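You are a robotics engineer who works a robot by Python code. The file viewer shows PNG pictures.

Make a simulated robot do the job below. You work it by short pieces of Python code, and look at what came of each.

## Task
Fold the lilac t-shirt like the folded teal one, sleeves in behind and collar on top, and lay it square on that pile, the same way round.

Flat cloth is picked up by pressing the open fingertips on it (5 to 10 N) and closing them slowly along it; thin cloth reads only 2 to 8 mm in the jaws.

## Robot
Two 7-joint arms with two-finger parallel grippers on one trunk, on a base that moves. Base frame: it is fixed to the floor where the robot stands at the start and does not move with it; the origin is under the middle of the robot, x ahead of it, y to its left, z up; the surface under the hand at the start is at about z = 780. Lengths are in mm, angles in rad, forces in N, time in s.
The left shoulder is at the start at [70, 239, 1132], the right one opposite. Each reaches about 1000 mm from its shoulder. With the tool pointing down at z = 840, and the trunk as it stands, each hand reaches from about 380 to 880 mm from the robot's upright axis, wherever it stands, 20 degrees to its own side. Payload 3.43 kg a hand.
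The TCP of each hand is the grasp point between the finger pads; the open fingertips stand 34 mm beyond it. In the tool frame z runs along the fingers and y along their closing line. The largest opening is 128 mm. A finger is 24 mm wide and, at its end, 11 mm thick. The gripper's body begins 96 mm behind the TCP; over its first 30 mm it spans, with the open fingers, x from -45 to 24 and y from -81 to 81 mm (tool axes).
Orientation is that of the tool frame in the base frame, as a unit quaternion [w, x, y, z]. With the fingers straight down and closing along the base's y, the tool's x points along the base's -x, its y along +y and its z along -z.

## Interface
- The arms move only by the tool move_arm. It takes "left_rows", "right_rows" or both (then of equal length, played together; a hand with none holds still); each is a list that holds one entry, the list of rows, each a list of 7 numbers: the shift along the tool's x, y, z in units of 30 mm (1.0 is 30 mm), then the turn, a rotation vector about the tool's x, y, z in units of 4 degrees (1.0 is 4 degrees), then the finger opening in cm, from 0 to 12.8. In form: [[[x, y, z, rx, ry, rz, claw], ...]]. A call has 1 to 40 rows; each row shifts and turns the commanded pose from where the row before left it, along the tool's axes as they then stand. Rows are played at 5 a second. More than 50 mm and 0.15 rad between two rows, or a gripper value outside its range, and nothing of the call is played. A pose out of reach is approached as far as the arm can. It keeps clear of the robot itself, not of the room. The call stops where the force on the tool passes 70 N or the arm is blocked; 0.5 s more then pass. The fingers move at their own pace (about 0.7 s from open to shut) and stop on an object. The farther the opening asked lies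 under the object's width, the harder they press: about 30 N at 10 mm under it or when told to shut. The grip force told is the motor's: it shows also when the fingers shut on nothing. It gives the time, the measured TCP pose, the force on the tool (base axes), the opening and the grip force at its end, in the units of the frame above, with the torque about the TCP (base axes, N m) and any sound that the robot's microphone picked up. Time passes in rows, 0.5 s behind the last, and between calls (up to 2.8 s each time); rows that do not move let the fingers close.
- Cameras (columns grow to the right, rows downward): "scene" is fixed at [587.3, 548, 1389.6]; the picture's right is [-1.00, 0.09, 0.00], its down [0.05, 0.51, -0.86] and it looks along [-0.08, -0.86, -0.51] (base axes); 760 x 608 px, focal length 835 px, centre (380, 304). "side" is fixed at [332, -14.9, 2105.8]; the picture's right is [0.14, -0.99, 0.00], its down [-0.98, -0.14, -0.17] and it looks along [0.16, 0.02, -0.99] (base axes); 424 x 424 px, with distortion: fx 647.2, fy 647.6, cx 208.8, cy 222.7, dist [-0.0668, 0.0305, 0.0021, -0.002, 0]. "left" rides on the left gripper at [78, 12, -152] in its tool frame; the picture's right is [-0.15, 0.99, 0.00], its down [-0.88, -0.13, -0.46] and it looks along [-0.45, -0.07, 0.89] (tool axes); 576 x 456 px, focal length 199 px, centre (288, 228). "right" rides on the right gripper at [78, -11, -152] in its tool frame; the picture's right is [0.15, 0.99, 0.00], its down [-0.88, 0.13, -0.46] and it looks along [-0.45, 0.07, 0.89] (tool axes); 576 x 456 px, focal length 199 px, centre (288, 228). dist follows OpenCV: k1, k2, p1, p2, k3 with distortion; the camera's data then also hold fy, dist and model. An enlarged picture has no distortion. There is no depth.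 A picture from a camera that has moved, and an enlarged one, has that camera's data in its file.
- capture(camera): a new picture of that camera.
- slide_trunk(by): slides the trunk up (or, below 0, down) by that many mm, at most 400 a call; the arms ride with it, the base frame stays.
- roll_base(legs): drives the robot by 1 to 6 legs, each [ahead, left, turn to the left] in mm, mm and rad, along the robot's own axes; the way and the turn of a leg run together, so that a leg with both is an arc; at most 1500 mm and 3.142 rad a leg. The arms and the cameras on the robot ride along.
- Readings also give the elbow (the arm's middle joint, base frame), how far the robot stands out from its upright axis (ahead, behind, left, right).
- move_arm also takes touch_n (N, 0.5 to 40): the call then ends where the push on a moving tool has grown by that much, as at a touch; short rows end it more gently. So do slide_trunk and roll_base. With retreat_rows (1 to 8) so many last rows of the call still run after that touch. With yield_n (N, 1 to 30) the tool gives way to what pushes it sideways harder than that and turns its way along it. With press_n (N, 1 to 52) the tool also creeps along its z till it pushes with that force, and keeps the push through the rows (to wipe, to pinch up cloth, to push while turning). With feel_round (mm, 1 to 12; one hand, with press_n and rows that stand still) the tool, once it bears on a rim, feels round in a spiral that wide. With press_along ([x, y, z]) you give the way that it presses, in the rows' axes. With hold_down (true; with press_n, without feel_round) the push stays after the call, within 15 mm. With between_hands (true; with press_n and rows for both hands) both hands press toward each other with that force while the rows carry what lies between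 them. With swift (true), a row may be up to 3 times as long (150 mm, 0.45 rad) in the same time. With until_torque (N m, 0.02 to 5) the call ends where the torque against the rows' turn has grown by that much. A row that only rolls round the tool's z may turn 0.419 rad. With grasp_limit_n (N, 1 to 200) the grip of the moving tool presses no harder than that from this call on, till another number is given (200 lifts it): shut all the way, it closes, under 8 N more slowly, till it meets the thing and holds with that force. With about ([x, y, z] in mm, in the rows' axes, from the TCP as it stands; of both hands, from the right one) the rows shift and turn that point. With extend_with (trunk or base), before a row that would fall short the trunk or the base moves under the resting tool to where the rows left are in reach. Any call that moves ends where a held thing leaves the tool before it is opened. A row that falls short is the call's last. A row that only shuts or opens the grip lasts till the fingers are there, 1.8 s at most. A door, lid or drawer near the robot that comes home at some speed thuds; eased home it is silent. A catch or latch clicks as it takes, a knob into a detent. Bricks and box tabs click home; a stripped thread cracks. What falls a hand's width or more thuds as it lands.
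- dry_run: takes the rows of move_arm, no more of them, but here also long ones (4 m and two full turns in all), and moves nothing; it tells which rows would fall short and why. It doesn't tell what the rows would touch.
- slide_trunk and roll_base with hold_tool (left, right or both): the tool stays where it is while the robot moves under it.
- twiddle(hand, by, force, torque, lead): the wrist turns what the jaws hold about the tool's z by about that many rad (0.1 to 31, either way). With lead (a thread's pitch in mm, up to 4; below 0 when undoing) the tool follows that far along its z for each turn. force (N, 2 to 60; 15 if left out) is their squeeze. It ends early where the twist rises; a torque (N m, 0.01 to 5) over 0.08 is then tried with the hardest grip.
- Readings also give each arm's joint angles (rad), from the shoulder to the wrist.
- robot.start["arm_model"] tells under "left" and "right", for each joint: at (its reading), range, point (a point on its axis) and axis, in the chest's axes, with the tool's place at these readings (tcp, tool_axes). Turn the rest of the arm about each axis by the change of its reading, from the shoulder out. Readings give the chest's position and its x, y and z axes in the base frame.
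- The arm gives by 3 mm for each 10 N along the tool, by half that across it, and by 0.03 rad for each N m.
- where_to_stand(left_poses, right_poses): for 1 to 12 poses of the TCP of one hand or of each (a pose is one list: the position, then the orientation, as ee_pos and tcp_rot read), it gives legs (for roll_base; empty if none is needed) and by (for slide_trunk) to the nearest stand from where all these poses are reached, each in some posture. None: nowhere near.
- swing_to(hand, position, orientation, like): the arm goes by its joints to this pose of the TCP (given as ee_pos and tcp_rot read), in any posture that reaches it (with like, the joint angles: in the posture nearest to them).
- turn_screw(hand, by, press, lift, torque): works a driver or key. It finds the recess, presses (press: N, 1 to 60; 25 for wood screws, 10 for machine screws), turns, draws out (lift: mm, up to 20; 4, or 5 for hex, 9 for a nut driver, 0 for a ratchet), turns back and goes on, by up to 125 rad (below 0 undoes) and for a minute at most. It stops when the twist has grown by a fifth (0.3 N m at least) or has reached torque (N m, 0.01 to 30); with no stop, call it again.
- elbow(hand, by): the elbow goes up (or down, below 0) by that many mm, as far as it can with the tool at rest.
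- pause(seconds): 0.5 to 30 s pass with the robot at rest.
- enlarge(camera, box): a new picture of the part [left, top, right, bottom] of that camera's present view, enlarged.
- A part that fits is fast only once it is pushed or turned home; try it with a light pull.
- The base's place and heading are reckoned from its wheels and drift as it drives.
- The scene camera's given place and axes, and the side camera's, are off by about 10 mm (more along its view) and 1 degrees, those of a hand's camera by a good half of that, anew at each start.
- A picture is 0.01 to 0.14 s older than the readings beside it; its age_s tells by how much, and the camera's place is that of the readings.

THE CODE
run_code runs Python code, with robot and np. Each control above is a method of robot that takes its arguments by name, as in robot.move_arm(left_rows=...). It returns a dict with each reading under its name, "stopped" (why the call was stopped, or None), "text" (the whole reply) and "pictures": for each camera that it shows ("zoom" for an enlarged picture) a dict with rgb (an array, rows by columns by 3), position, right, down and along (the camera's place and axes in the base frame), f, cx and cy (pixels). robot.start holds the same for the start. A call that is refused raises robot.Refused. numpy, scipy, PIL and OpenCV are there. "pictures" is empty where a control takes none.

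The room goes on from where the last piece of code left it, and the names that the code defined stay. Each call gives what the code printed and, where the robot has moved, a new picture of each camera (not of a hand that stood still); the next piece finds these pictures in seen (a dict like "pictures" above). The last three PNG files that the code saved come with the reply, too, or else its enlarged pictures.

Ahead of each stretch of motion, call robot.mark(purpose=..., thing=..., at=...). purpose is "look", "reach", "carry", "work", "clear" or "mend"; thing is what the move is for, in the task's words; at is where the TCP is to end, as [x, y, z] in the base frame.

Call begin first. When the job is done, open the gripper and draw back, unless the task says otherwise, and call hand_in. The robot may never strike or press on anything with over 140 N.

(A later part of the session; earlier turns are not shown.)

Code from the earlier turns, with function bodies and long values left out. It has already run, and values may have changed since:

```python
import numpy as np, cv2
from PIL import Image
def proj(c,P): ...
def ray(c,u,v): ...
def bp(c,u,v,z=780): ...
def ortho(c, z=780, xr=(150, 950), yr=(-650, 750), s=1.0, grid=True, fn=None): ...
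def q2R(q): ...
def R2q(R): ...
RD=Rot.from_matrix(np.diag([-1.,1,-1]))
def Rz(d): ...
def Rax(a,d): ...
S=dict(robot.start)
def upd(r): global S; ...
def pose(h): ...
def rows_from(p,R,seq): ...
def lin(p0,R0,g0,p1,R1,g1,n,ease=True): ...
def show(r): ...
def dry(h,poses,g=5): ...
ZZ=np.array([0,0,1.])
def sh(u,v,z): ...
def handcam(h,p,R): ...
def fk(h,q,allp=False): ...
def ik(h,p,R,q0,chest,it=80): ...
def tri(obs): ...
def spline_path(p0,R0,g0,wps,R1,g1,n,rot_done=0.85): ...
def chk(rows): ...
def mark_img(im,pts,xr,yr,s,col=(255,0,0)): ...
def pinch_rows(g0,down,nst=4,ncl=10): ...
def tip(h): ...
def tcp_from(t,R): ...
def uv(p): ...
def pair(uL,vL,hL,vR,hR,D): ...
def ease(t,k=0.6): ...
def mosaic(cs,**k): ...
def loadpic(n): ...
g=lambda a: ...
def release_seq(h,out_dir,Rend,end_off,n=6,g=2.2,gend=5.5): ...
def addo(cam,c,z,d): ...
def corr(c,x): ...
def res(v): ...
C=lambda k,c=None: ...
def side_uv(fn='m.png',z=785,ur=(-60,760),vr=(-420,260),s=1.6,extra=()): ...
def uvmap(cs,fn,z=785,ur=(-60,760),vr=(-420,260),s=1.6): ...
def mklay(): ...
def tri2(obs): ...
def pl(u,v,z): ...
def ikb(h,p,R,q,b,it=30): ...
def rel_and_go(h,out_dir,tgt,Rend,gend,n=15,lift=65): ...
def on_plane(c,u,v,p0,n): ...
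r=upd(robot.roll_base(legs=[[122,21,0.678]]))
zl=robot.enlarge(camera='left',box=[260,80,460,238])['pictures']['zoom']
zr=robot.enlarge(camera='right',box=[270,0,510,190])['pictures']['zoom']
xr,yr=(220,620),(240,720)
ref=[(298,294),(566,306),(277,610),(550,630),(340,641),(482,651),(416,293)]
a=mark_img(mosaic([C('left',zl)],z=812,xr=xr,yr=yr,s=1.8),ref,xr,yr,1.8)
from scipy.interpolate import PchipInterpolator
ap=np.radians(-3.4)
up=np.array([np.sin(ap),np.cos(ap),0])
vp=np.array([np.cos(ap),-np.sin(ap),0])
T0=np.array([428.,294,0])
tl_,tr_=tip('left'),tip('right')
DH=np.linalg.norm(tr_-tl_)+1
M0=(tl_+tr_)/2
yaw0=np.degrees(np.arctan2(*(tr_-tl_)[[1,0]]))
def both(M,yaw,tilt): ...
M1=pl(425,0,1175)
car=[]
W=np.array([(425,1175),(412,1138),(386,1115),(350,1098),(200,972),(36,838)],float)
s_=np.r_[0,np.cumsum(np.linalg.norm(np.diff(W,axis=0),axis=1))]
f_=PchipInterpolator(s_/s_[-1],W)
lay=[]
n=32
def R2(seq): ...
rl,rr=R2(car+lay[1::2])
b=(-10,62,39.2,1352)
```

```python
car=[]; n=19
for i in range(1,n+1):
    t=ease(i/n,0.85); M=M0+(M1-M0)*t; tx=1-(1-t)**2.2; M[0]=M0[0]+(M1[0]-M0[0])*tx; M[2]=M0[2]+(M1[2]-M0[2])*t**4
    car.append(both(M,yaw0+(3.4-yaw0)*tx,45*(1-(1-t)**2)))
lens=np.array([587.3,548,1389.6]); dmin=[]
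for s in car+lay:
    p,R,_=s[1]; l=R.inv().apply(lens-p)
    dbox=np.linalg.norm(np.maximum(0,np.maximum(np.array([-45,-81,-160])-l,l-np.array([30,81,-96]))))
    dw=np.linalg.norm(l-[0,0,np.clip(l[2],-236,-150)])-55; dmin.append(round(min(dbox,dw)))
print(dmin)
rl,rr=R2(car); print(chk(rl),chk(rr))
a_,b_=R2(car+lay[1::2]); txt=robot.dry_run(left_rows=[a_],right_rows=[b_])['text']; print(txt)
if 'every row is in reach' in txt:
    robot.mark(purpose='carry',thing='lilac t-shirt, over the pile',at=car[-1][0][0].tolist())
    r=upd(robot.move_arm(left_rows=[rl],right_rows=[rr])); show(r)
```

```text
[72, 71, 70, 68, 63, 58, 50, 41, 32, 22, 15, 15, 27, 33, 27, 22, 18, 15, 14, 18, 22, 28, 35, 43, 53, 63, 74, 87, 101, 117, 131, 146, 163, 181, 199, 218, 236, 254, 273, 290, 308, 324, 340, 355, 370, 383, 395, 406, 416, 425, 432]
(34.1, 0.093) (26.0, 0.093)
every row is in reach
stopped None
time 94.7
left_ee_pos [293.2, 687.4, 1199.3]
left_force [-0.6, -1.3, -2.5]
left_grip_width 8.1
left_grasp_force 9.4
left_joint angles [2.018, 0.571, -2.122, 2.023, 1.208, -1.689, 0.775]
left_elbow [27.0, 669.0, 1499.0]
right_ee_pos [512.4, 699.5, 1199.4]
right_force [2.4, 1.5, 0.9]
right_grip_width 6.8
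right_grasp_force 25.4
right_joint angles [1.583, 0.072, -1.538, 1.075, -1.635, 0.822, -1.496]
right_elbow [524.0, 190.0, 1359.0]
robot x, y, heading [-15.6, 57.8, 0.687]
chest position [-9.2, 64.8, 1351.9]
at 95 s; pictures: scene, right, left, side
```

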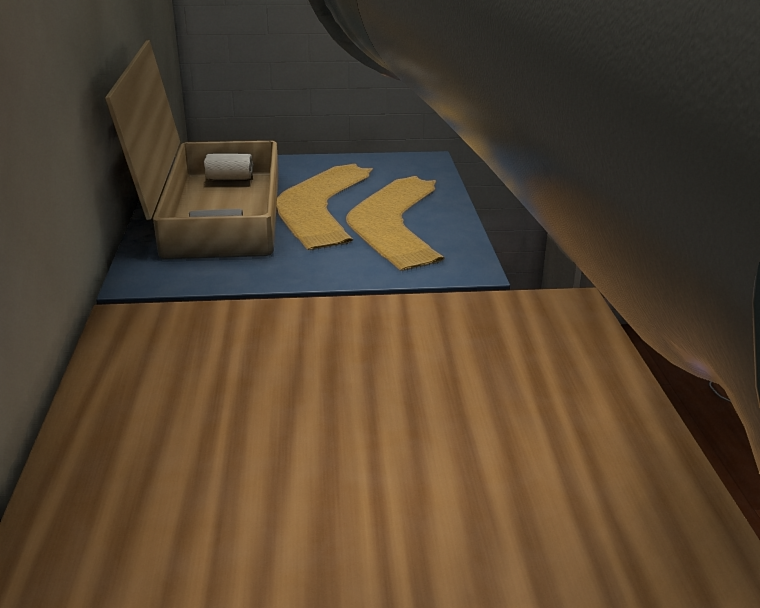

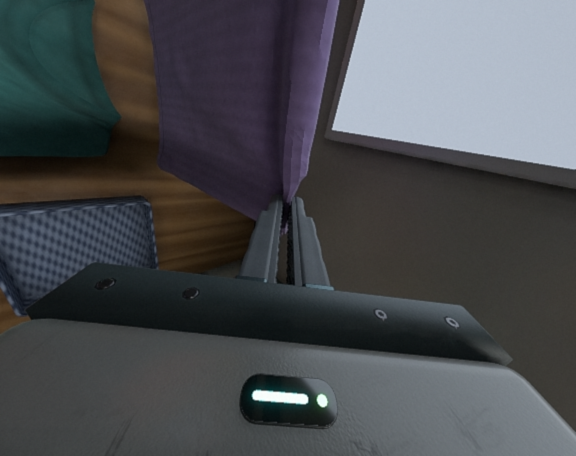

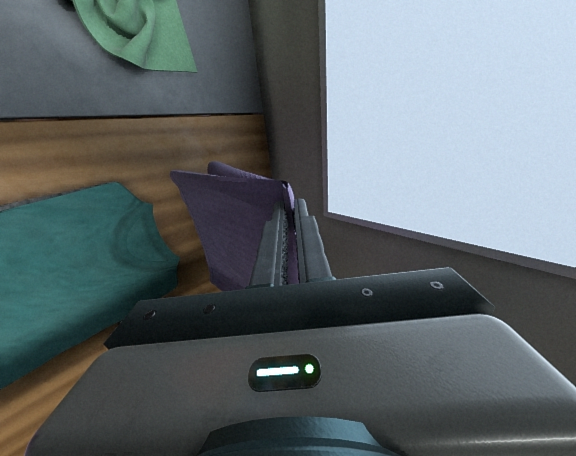

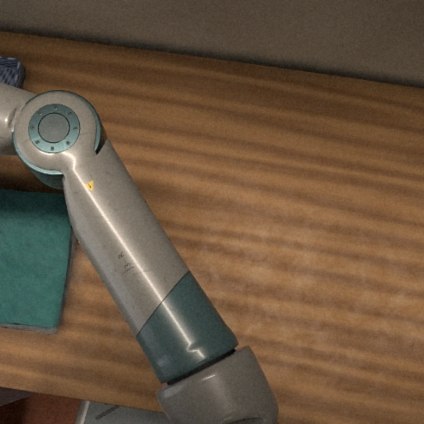

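```python
zl=robot.enlarge(camera='left',box=[110,130,330,304])['pictures']['zoom']; zr=robot.enlarge(camera='right',box=[60,0,340,222])['pictures']['zoom']
Image.fromarray(np.hstack([g(zl['rgb']),g(zr['rgb'])])).resize((1728,684),Image.LANCZOS).save('a.png')
def upv(p): d=np.asarray(p)-T0; return round(float(d@up),1),round(float(d@vp),1),round(float(p[2]),1)
print(upv(tip('left')),upv(tip('right')))
for px in [(170,172),(209,164)]:
    print(px,[upv(on_plane(C('left'),*px,pl(0,v,0),vp)) for v in (-130,-145,-160)])
print([upv(on_plane(C('right'),159,165,pl(0,v,0),vp)) for v in (130,145,160)])
```

```text
(424.7, -111.3, 1175.2) (423.8, 108.3, 1175.3)
(170, 172) [(421.8, -130.0, 786.4), (388.8, -145.0, 922.1), (355.9, -160.0, 1057.9)]
(209, 164) [(505.2, -130.0, 815.4), (450.9, -145.0, 943.7), (396.6, -160.0, 1072.0)]
[(386.0, 130.0, 905.7), (402.1, 145.0, 842.0), (418.1, 160.0, 778.2)]
at 95 s; pictures: a.png
```

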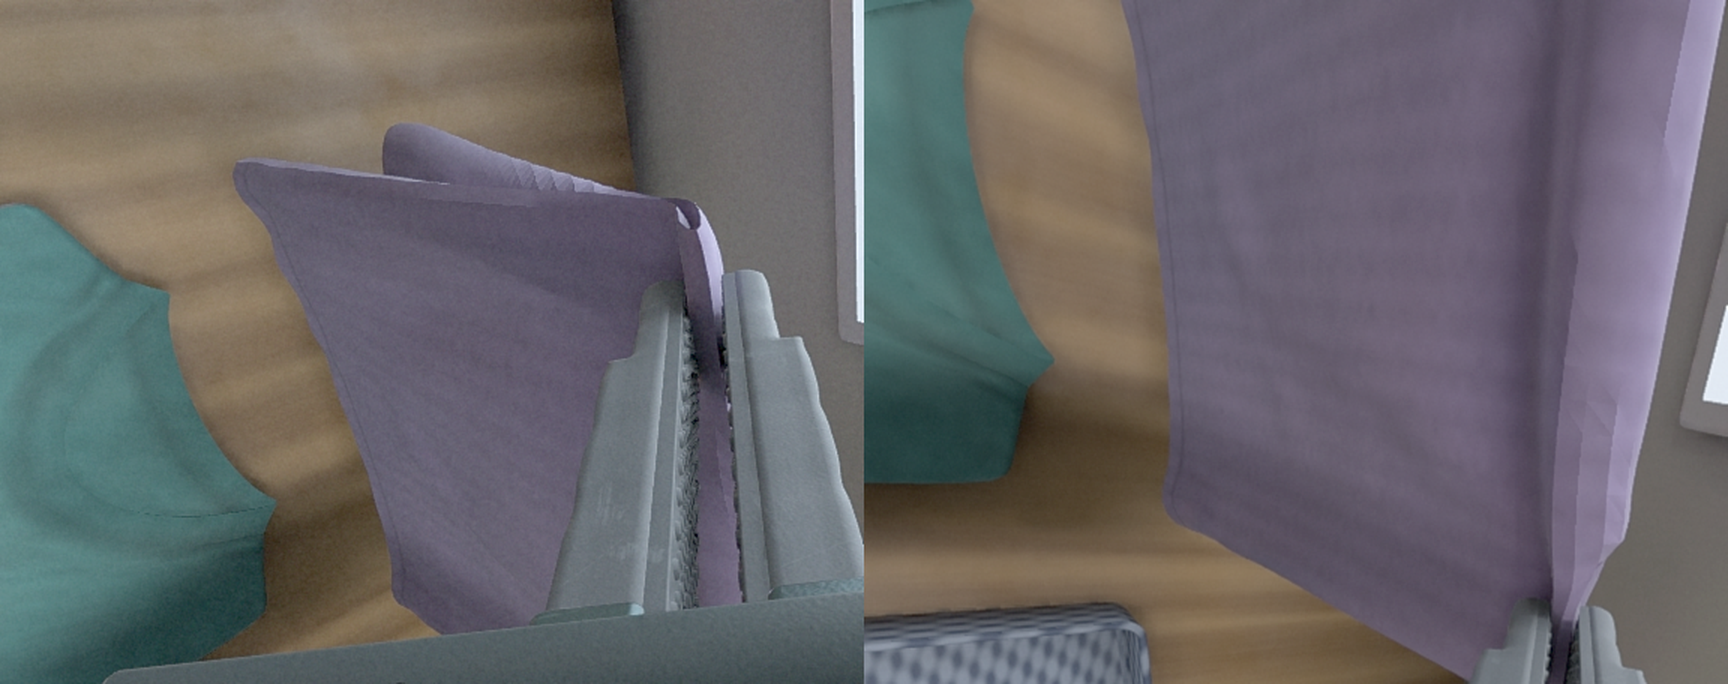

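```python
DH-=0.5
W=np.array([(425,1175),(415,1140),(395,1117),(365,1101),(200,966),(38,839)],float)
s_=np.r_[0,np.cumsum(np.linalg.norm(np.diff(W,axis=0),axis=1))]; f_=PchipInterpolator(s_/s_[-1],W)
lay=[]; n=30
for i in range(1,n+1):
    t=ease(i/n,0.55); u_,z_=f_(t); lay.append(both(pl(u_,1,z_),3.4,45-9*t))
rl,rr=R2(lay); print(chk(rl),chk(rr))
robot.mark(purpose='carry',thing='lilac t-shirt, lay it on the teal one',at=lay[-1][0][0].tolist())
r=upd(robot.move_arm(left_rows=[rl],right_rows=[rr])); show(r); print(upv(tip('left')),upv(tip('right')))
```

```text
(22.7, 0.007) (22.7, 0.007)
stopped None
time 102.6
left_ee_pos [318.2, 306.3, 866.2]
left_force [-0.1, -0.9, -1.2]
left_grip_width 8.1
left_grasp_force 9.7
left_joint angles [1.272, -0.169, -2.161, 1.78, 1.094, -1.766, 1.517]
left_elbow [258.0, 461.0, 1213.0]
right_ee_pos [538.5, 318.5, 865.4]
right_force [1.9, 1.3, 2.3]
right_grip_width 6.8
right_grasp_force 25.3
right_joint angles [1.133, 0.794, -1.794, 1.817, -2.283, 0.545, -1.189]
right_elbow [595.0, -120.0, 1209.0]
robot x, y, heading [-15.6, 57.8, 0.687]
chest position [-8.2, 61.0, 1352.5]
(38.8, -108.8, 838.7) (38.0, 111.8, 837.9)
at 103 s; pictures: scene, right, left, side
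```

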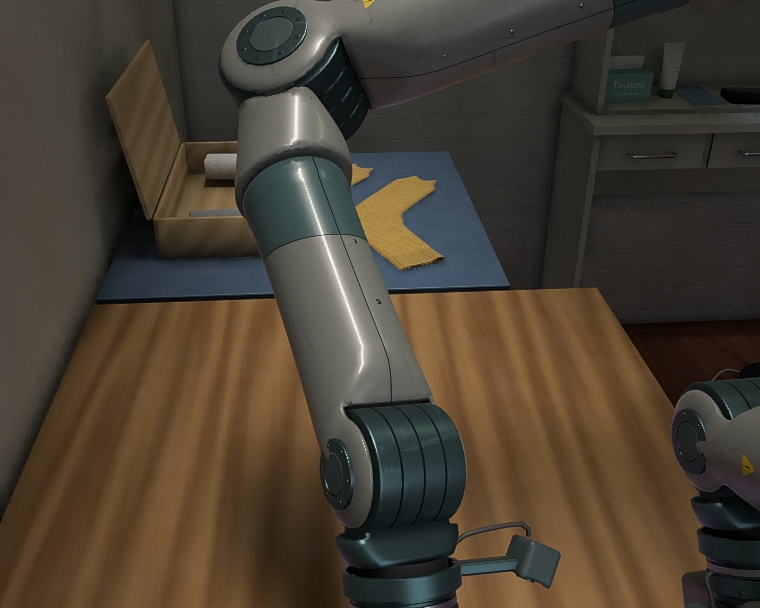

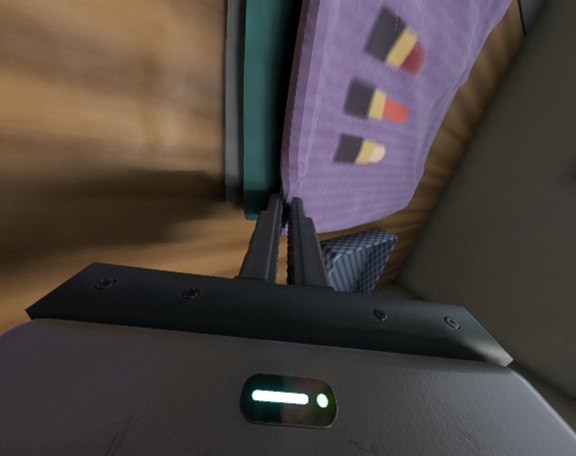

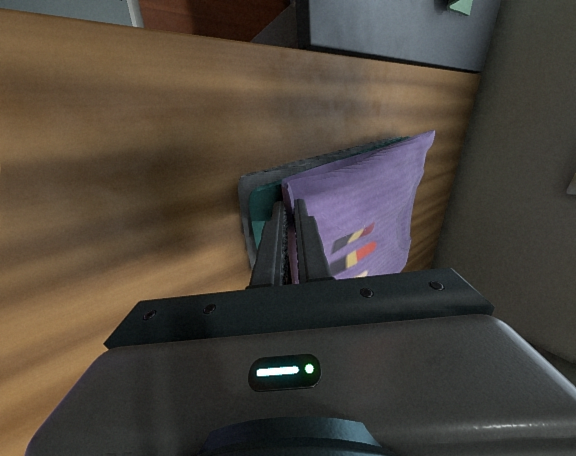

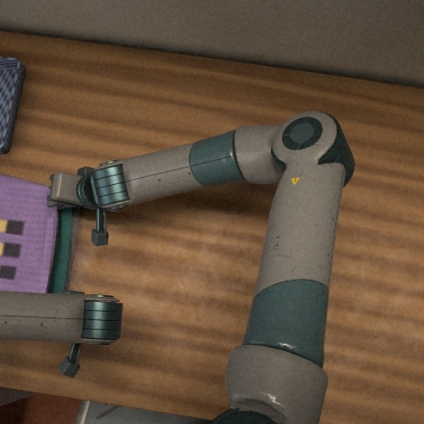

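```python
zl=robot.enlarge(camera='left',box=[220,100,460,290])['pictures']['zoom']; zr=robot.enlarge(camera='right',box=[210,0,530,253])['pictures']['zoom']
zs=robot.enlarge(camera='side',box=[0,160,150,310])['pictures']['zoom']
Image.fromarray(np.hstack([g(zl['rgb']),g(zr['rgb'])])).resize((1728,684),Image.LANCZOS).save('a.png')
xr,yr=(220,620),(240,480)
a=mark_img(mosaic([C('side',zs)],z=825,xr=xr,yr=yr,s=2.2),ref,xr,yr,2.2); b=mark_img(mosaic([C('side',loadpic('012_side'))],z=812,xr=xr,yr=yr,s=2.2),ref,xr,yr,2.2)
Image.fromarray(np.hstack([a,b])).save('m.png')
xr,yr=(220,620),(240,760); ref2=[(x-3.5,y+1.5) for x,y in ref]
a=mark_img(mosaic([C('left',zl)],z=826,xr=xr,yr=yr,s=1.6),ref2,xr,yr,1.6); b=mark_img(mosaic([C('right',zr)],z=826,xr=xr,yr=yr,s=1.6),ref2,xr,yr,1.6)
Image.fromarray(np.hstack([a,b])).save('m2.png')
```

```text
at 103 s; pictures: a.png, m.png, m2.png
```

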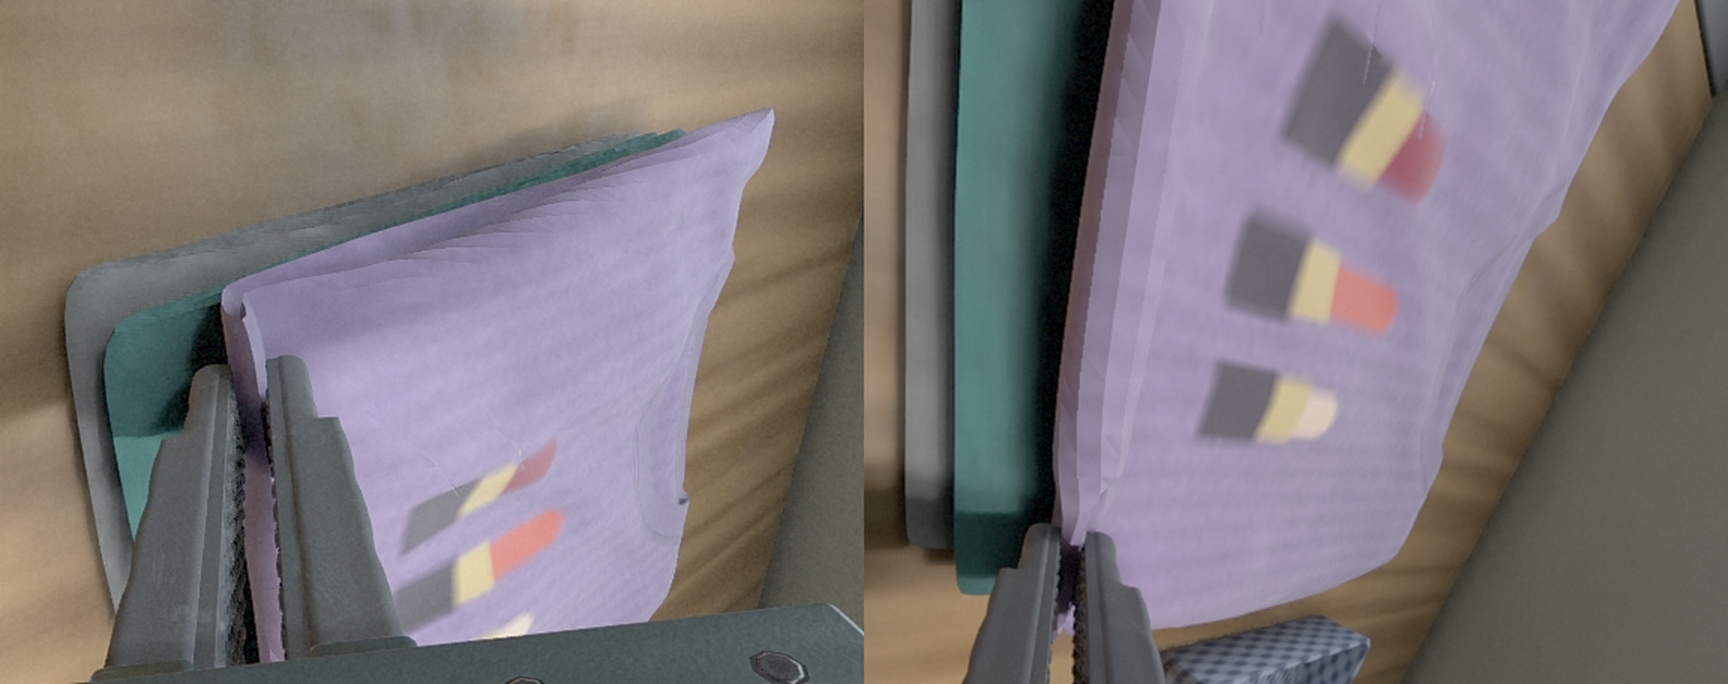

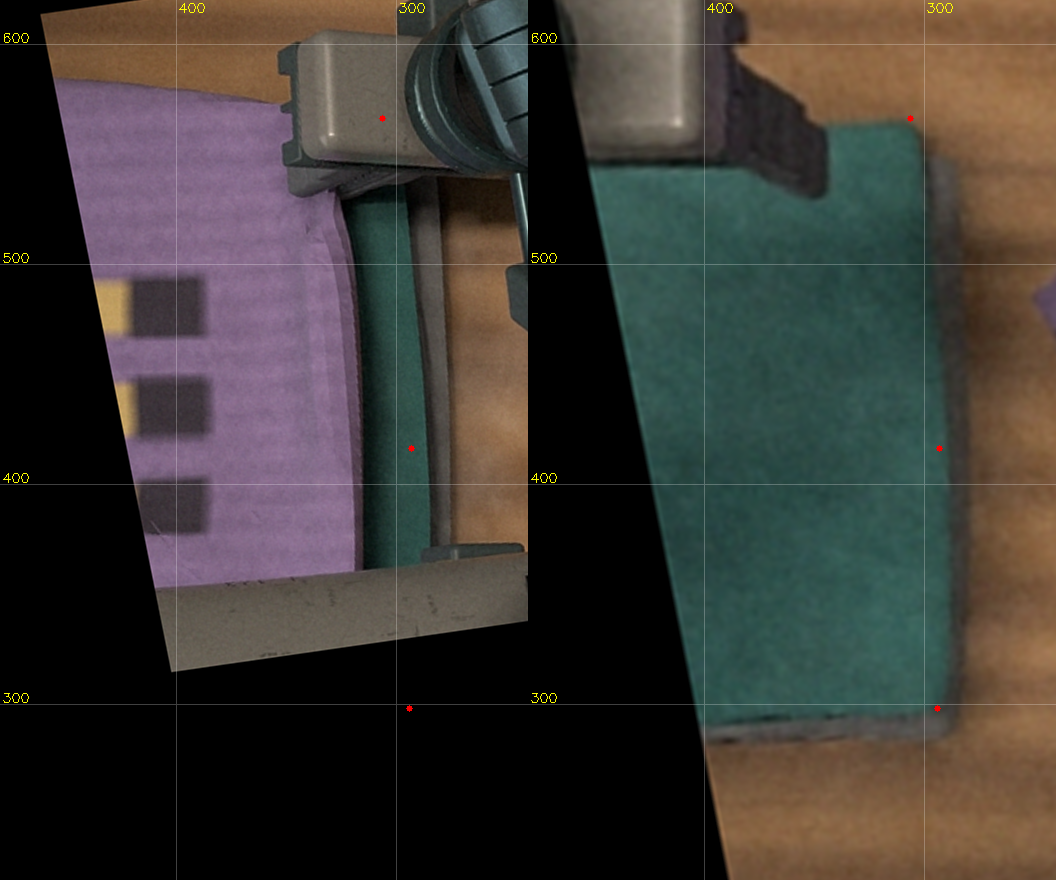

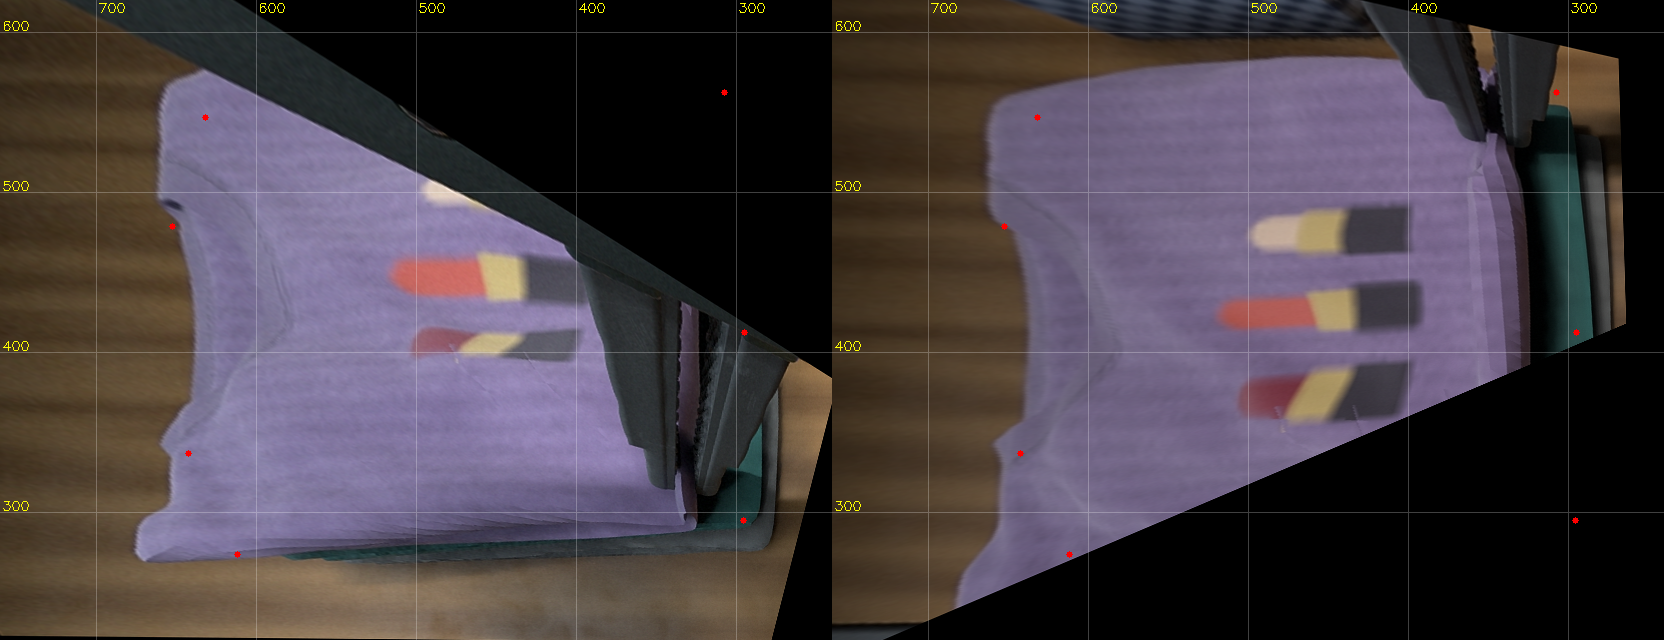

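```python
fin=[both(pl(u_,v_,z_),3.4,36) for u_,v_,z_ in ((34,0.5,837),(28,-0.5,834),(22,-1.5,831),(18,-2,829.5),(17,-2,829))]
rl,rr=R2(fin)
robot.mark(purpose='carry',thing='lilac t-shirt, square on the teal one',at=fin[-1][0][0].tolist())
r=upd(robot.move_arm(left_rows=[rl],right_rows=[rr])); print(r['stopped'],upv(tip('left')),upv(tip('right')),r['left_force'],r['right_force'])
def rel(h,tgt,Rend,n=11):
    p,R=pose(h); zt=R.apply([0,0,-1.]); g_=2.6
    seq=[(p+ZZ*1.5,R,1.7),(p+ZZ*3.5,R,g_),(p+ZZ*4+zt*1,R,g_),(p+ZZ*4+zt*12,R,g_),(p+ZZ*4+zt*32,R,g_)]
    p1=seq[-1][0]
    return seq+spline_path(p1,R,g_,[p1+zt*35,tgt],Rend,8.0,n,1.0)
sl_=rel('left',np.array([395,270,1070.]),Rz(15)*RD); sr_=rel('right',np.array([640,250,1070.]),Rz(15)*RD)
rl=rows_from(*pose('left'),sl_); rr=rows_from(*pose('right'),sr_); print(chk(rl),chk(rr))
pilec=np.array([[275,290,830],[585,300,830],[570,660,830],[265,650,830]])
for h,s in (('left',sl_),('right',sr_)): print(proj(handcam(h,s[-1][0],s[-1][1]),pilec).round().tolist())
print(robot.dry_run(left_rows=[rl],right_rows=[rr])['text'])
zs=robot.enlarge(camera='side',box=[0,160,150,310])['pictures']['zoom']
xr,yr=(220,620),(240,480)
Image.fromarray(mark_img(mosaic([C('side',zs)],z=820,xr=xr,yr=yr,s=2.2),ref,xr,yr,2.2)).save('m.png')
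```

```text
None (18.7, -110.5, 831.0) (19.9, 106.9, 831.9) [-1.5, 3.5, 5.7] [2.2, 4.1, 6.6]
(25.1, 0.061) (26.9, 0.061)
[[308.0, 100.0], [292.0, 254.0], [439.0, 263.0], [514.0, 121.0]]
[[439.0, -98.0], [324.0, 154.0], [474.0, 218.0], [628.0, 47.0]]
every row is in reach
at 105 s; pictures: scene, right, left, side, m.png
```

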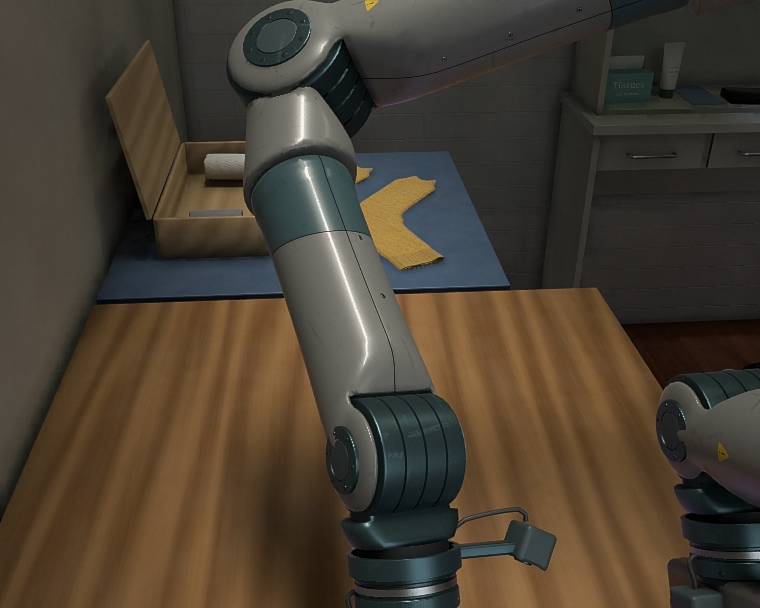

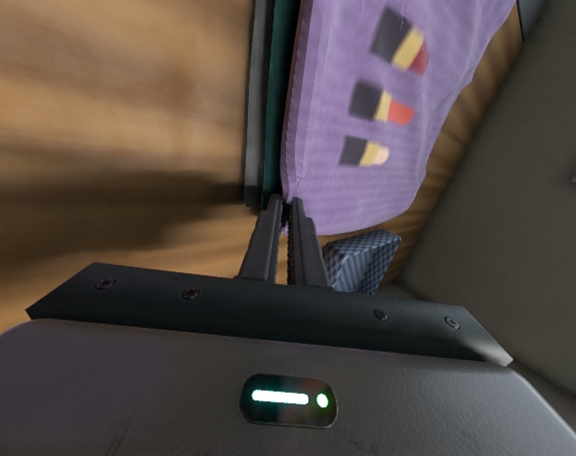

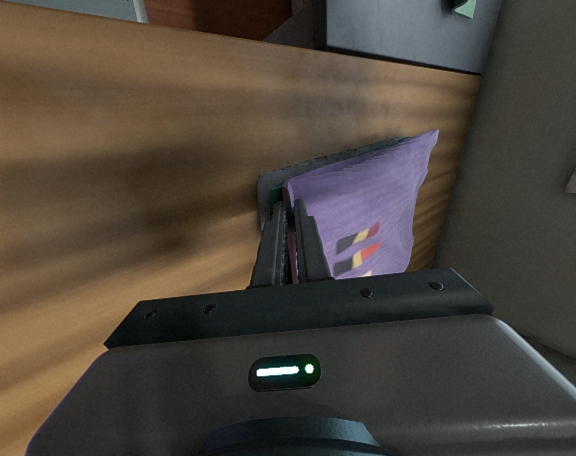

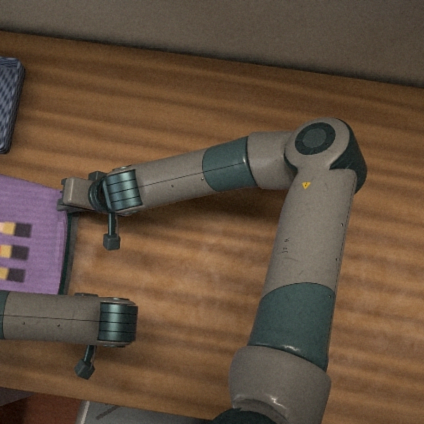

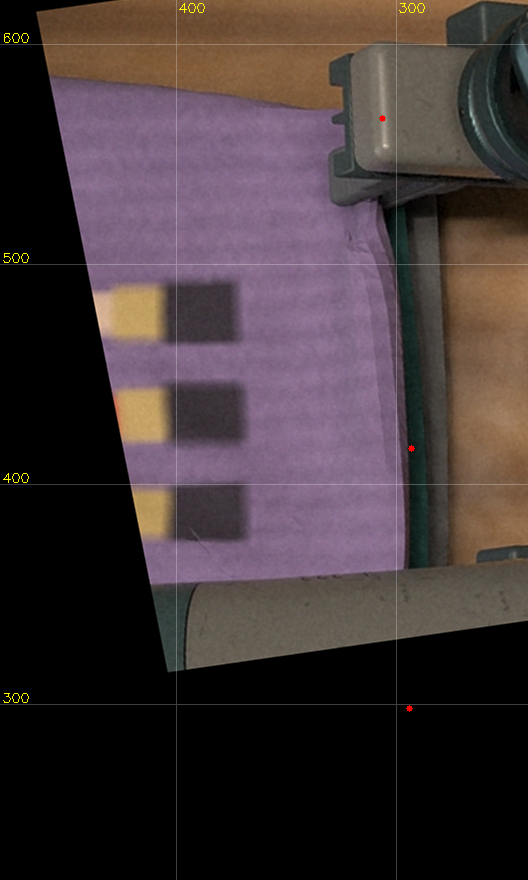

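```python
def rel(h,tgt,Rend,n=12):
    p,R=pose(h); zt=R.apply([0,0,-1.]); g_=2.4; p=p-up*3
    seq=[(p+ZZ*3,R,0),(p+ZZ*6,R,1.7),(p+ZZ*7.5,R,g_),(p+ZZ*8+zt*1,R,g_),(p+ZZ*8+zt*12,R,g_),(p+ZZ*8+zt*32,R,g_)]
    p1=seq[-1][0]
    return seq+spline_path(p1,R,g_,[p1+zt*30+ZZ*8,tgt],Rend,9.0,n,1.0)
sl_=rel('left',np.array([475,320,1130.]),Rz(3.4)*RD); sr_=rel('right',np.array([690,170,1100.]),Rz(10)*RD)
rl=rows_from(*pose('left'),sl_); rr=rows_from(*pose('right'),sr_); print(chk(rl),chk(rr))
print(proj(handcam('left',sl_[-1][0],sl_[-1][1]),pilec).round().tolist())
txt=robot.dry_run(left_rows=[rl],right_rows=[rr])['text']; print(txt)
if 'every row is in reach' in txt:
    robot.mark(purpose='clear',thing='lilac t-shirt on the pile',at=sl_[-1][0].tolist())
    r=upd(robot.move_arm(left_rows=[rl],right_rows=[rr])); show(r)
    zl=robot.enlarge(camera='left',box=[240,10,500,216])['pictures']['zoom']
    Image.fromarray(zl['rgb']).resize((1152,912),Image.LANCZOS).save('a.png')
    xr,yr=(220,640),(240,720)
    a=mark_img(mosaic([C('left',zl)],z=830,xr=xr,yr=yr,s=2),ref2,xr,yr,2); Image.fromarray(a).save('m.png')
```

```text
(34.9, 0.053) (32.4, 0.054)
[[261.0, 50.0], [284.0, 212.0], [436.0, 194.0], [475.0, 17.0]]
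every row is in reach
stopped None
time 110.0
left_ee_pos [474.9, 322.2, 1128.3]
left_force [0.2, -0.1, 0.2]
left_grip_width 89.6
left_grasp_force 0.0
left_joint angles [1.557, 0.066, -1.511, 1.614, 1.56, -1.62, 0.925]
left_elbow [226.0, 557.0, 1348.0]
right_ee_pos [689.7, 170.9, 1098.9]
right_force [-0.8, -0.3, -0.2]
right_grip_width 89.6
right_grasp_force 0.1
right_joint angles [1.759, 0.916, -1.885, 1.712, -1.482, 1.405, -1.857]
right_elbow [613.0, -153.0, 1395.0]
robot x, y, heading [-15.6, 57.8, 0.687]
chest position [-7.5, 61.4, 1351.6]
at 110 s; pictures: scene, right, left, side, a.png, m.png
```

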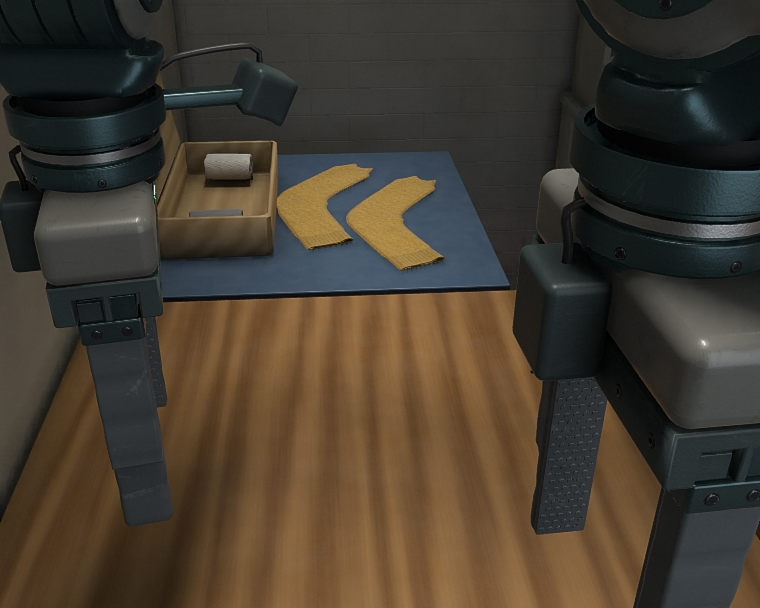

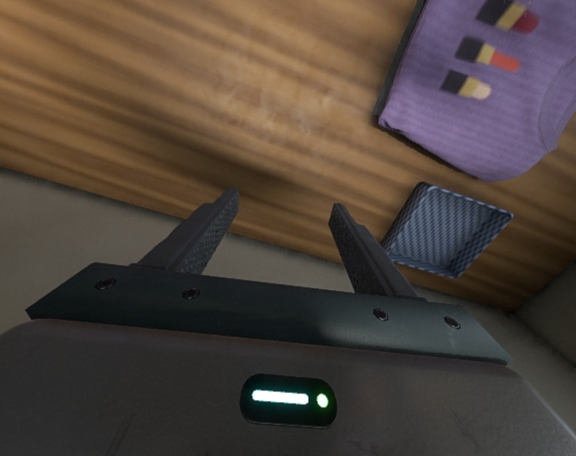

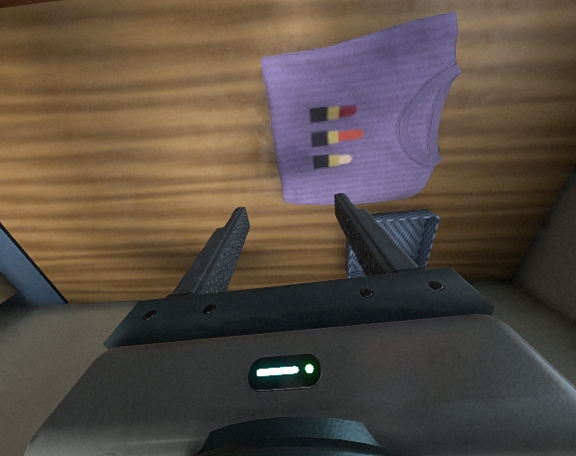

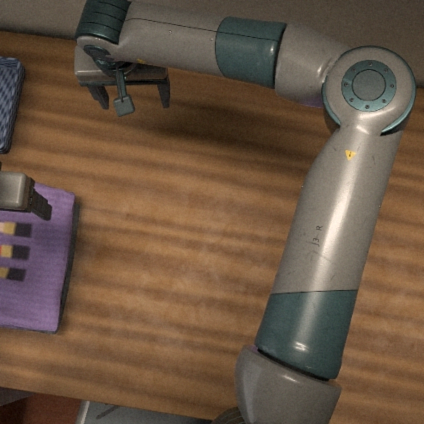

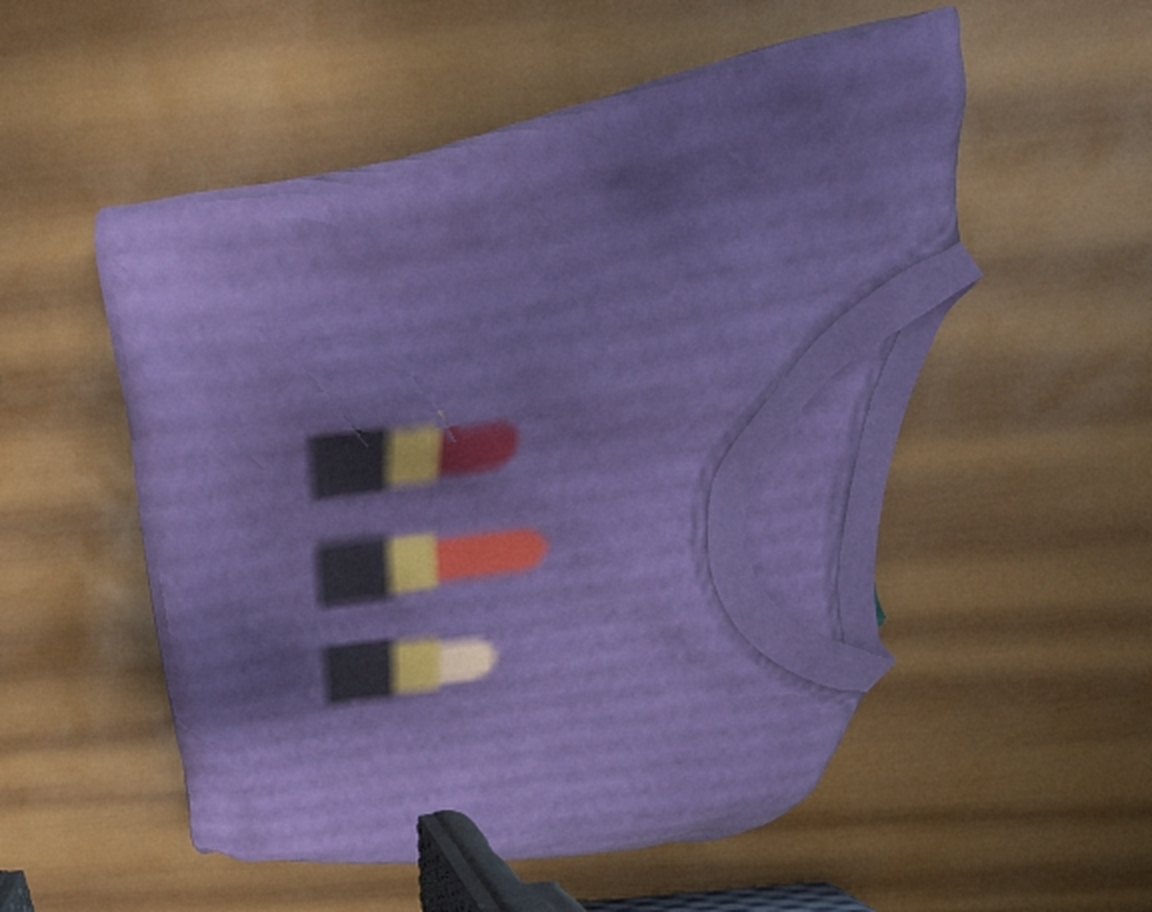

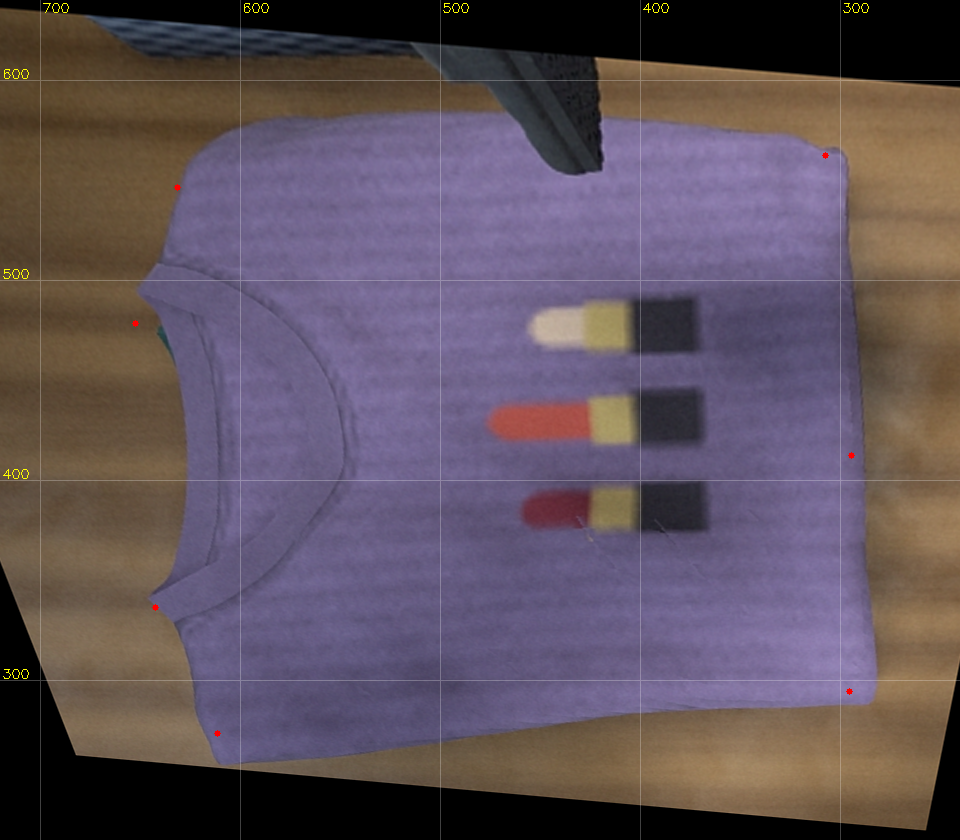

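```python
zr=robot.enlarge(camera='right',box=[350,0,576,190])['pictures']['zoom']
zs=robot.enlarge(camera='side',box=[0,175,170,345])['pictures']['zoom']
Image.fromarray(g(zr['rgb'])).resize((1152,912),Image.LANCZOS).save('a.png')
print(zr['rgb'].shape)
xr,yr=(220,640),(240,720)
ims=[]
for z in (825,845):
    ims.append(np.hstack([mark_img(mosaic([C(k,c)],z=z,xr=xr,yr=yr,s=1.3),ref2,xr,yr,1.3) for k,c in (('left',zl),('right',zr))]+[mark_img(mosaic([C('side',zs)],z=z,xr=xr,yr=(240,480),s=1.3),ref,xr,(240,480),1.3)]))
Image.fromarray(np.vstack(ims)).save('m.png')
```

```text
(456, 576, 3)
at 110 s; pictures: a.png, m.png
```

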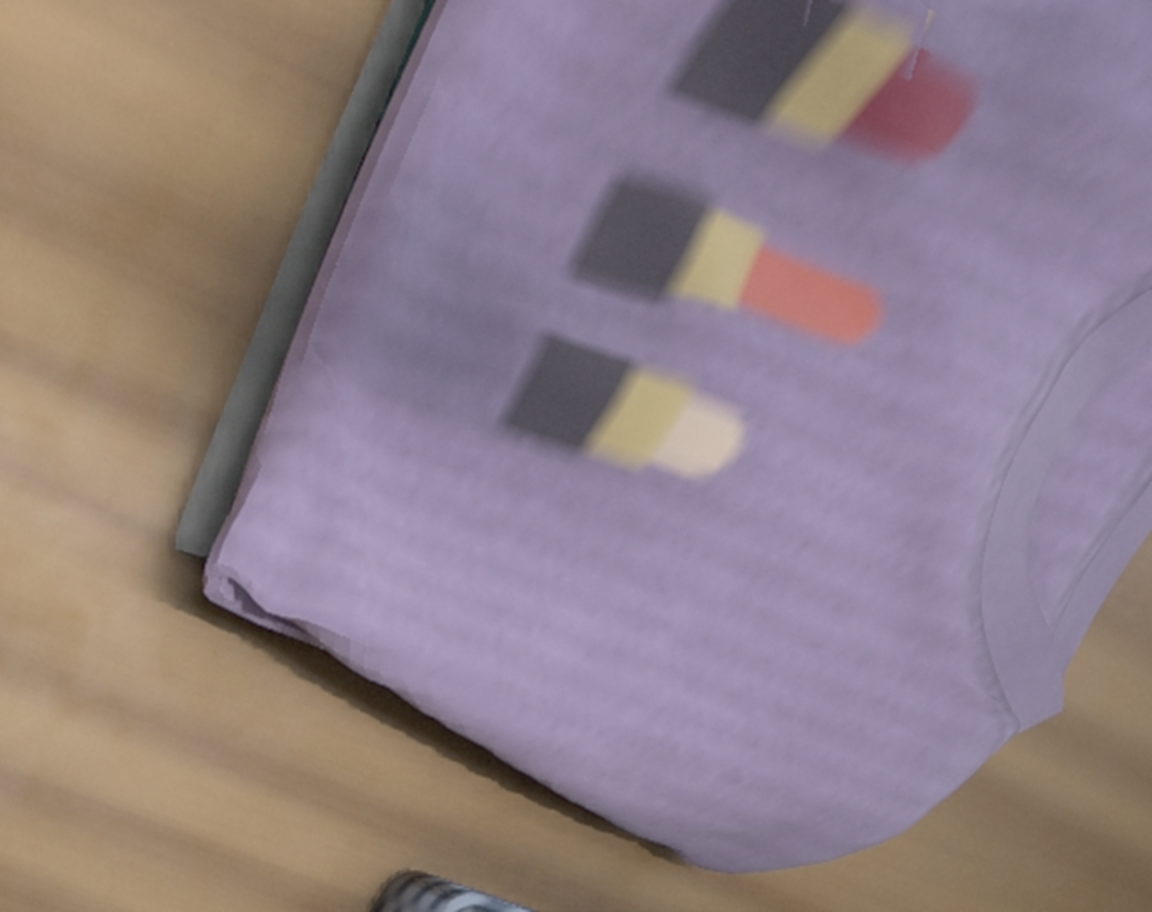

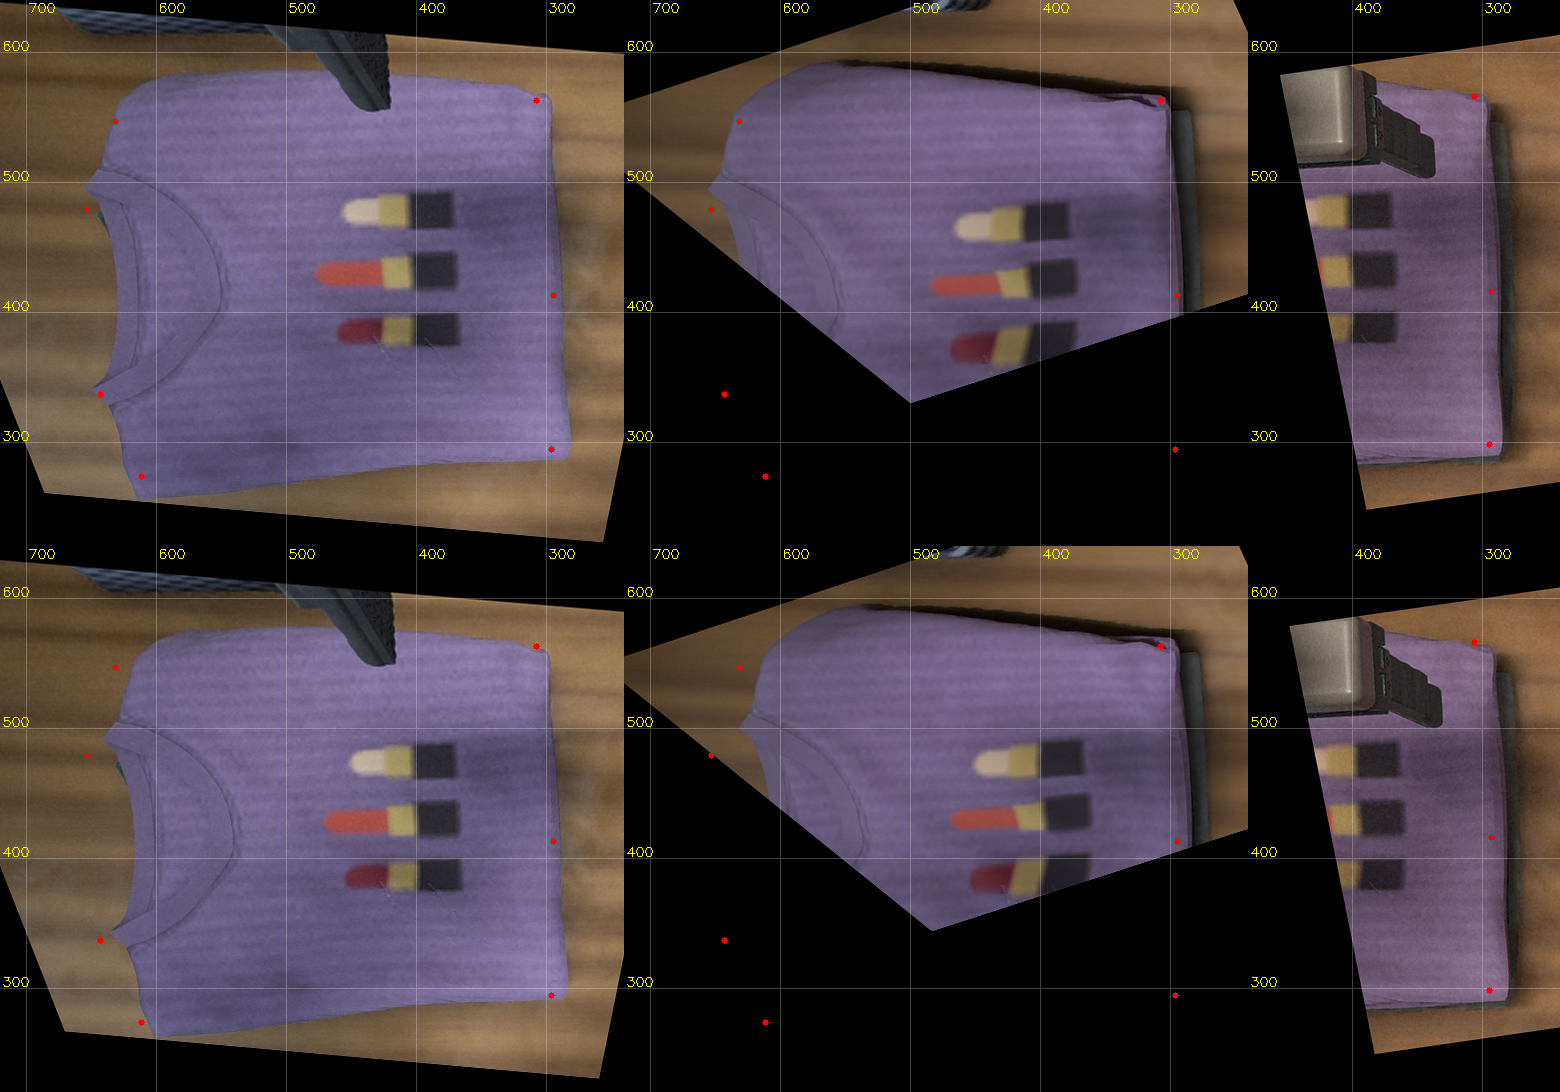

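```python
zr2=robot.enlarge(camera='right',box=[370,100,560,250])['pictures']['zoom']; zl2=robot.enlarge(camera='left',box=[330,140,470,251])['pictures']['zoom']
xr,yr=(500,720),(280,720)
ims=[]
for z in (815,840):
    ims.append(np.hstack([mark_img(mosaic([C(k,c) for c in cs_],z=z,xr=xr,yr=yr,s=1.9),ref2,xr,yr,1.9) for k,cs_ in (('left',[seen['left'],zl2]),('right',[seen['right'],zr2]))]))
Image.fromarray(g(np.vstack(ims))).save('m.png')
print(C('right')['position'],C('left')['position'])
b=(-10,60,39.2,1352)
for h,tl in (('left',20),('left',25),('right',20),('right',25)):
  for ch in (1352,1250):
    q=S[h+'_joint angles']; R=Rax(up,-tl)*Rz(3.4)*RD
    for t in ([600,532,900],[606,532,812],[572,530,788]):
        q,e,m,el=ikb(h,tcp_from(np.array(t,float),R),R,q,(b[0],b[1],b[2],ch),40); print(h,tl,ch,t,round(e),round(m,2),q.round(2),el.round())
```

```text
[ 622.93111356  150.32428415 1247.43456221] [ 397.08617649  325.67935299 1286.82357845]
left 20 1352 [600, 532, 900] 0 0.57 [ 1.27  0.17 -1.58  1.09  1.21 -1.05  0.36] [ 181.  579. 1225.]
left 20 1352 [606, 532, 812] 0 0.48 [ 1.15  0.08 -1.6   0.84  1.21 -0.92  0.23] [ 195.  538. 1178.]
left 20 1352 [572, 530, 788] 0 0.56 [ 1.12  0.16 -1.63  0.98  1.14 -0.89  0.33] [ 167.  560. 1165.]
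left 20 1250 [600, 532, 900] 0 0.61 [ 1.39  0.21 -1.52  1.21  1.27 -1.2   0.4 ] [ 178.  600. 1177.]
left 20 1250 [606, 532, 812] 0 0.56 [ 1.28  0.16 -1.56  1.08  1.22 -1.07  0.35] [ 185.  577. 1129.]
left 20 1250 [572, 530, 788] 0 0.64 [ 1.24  0.24 -1.59  1.21  1.16 -1.06  0.43] [ 158.  598. 1115.]
left 25 1352 [600, 532, 900] 0 0.63 [ 1.25  0.22 -1.59  1.18  1.13 -0.97  0.44] [ 163.  594. 1218.]
left 25 1352 [606, 532, 812] 0 0.54 [ 1.13  0.14 -1.61  0.96  1.12 -0.83  0.33] [ 175.  556. 1171.]
left 25 1352 [572, 530, 788] 0 0.61 [ 1.1   0.21 -1.64  1.08  1.04 -0.81  0.42] [ 148.  574. 1159.]
left 25 1250 [600, 532, 900] 0 0.67 [ 1.37  0.26 -1.53  1.31  1.2  -1.12  0.47] [ 161.  614. 1169.]
left 25 1250 [606, 532, 812] 0 0.62 [ 1.26  0.22 -1.57  1.18  1.14 -1.    0.42] [ 167.  592. 1122.]
left 25 1250 [572, 530, 788] 0 0.69 [ 1.22  0.29 -1.59  1.3   1.07 -0.98  0.5 ] [ 140.  609. 1108.]
right 20 1352 [600, 532, 900] 0 0.39 [ 1.43 -0.01 -1.96  0.94 -1.83  1.2  -1.42] [ 497.  213. 1281.]
right 20 1352 [606, 532, 812] 0 0.3 [ 1.26 -0.1  -1.96  0.67 -1.87  1.09 -1.53] [ 457.  227. 1213.]
right 20 1352 [572, 530, 788] 0 0.29 [ 1.22 -0.11 -1.96  0.73 -1.94  1.1  -1.44] [ 450.  226. 1198.]
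right 20 1250 [600, 532, 900] 0 0.44 [ 1.58  0.04 -1.92  1.08 -1.74  1.31 -1.4 ] [ 516.  202. 1248.]
right 20 1250 [606, 532, 812] 0 0.39 [ 1.45 -0.01 -1.97  0.95 -1.8   1.21 -1.43] [ 501.  212. 1189.]
right 20 1250 [572, 530, 788] 0 0.38 [ 1.43 -0.02 -1.99  1.01 -1.84  1.2  -1.33] [ 495.  216. 1178.]
right 25 1352 [600, 532, 900] 0 0.38 [ 1.43 -0.02 -1.99  0.99 -1.92  1.22 -1.32] [ 495.  216. 1281.]
right 25 1352 [606, 532, 812] 0 0.3 [ 1.26 -0.1  -1.99  0.73 -1.98  1.1  -1.41] [ 457.  227. 1212.]
right 25 1352 [572, 530, 788] 0 0.29 [ 1.21 -0.11 -1.98  0.78 -2.06  1.12 -1.33] [ 448.  227. 1195.]
right 25 1250 [600, 532, 900] 0 0.43 [ 1.59  0.03 -1.95  1.14 -1.83  1.32 -1.31] [ 514.  205. 1249.]
right 25 1250 [606, 532, 812] 0 0.39 [ 1.46 -0.02 -2.    1.   -1.9   1.22 -1.33] [ 499.  214. 1190.]
right 25 1250 [572, 530, 788] 0 0.36 [ 1.43 -0.04 -2.02  1.06 -1.93  1.22 -1.23] [ 491.  220. 1178.]
at 110 s; pictures: m.png
```

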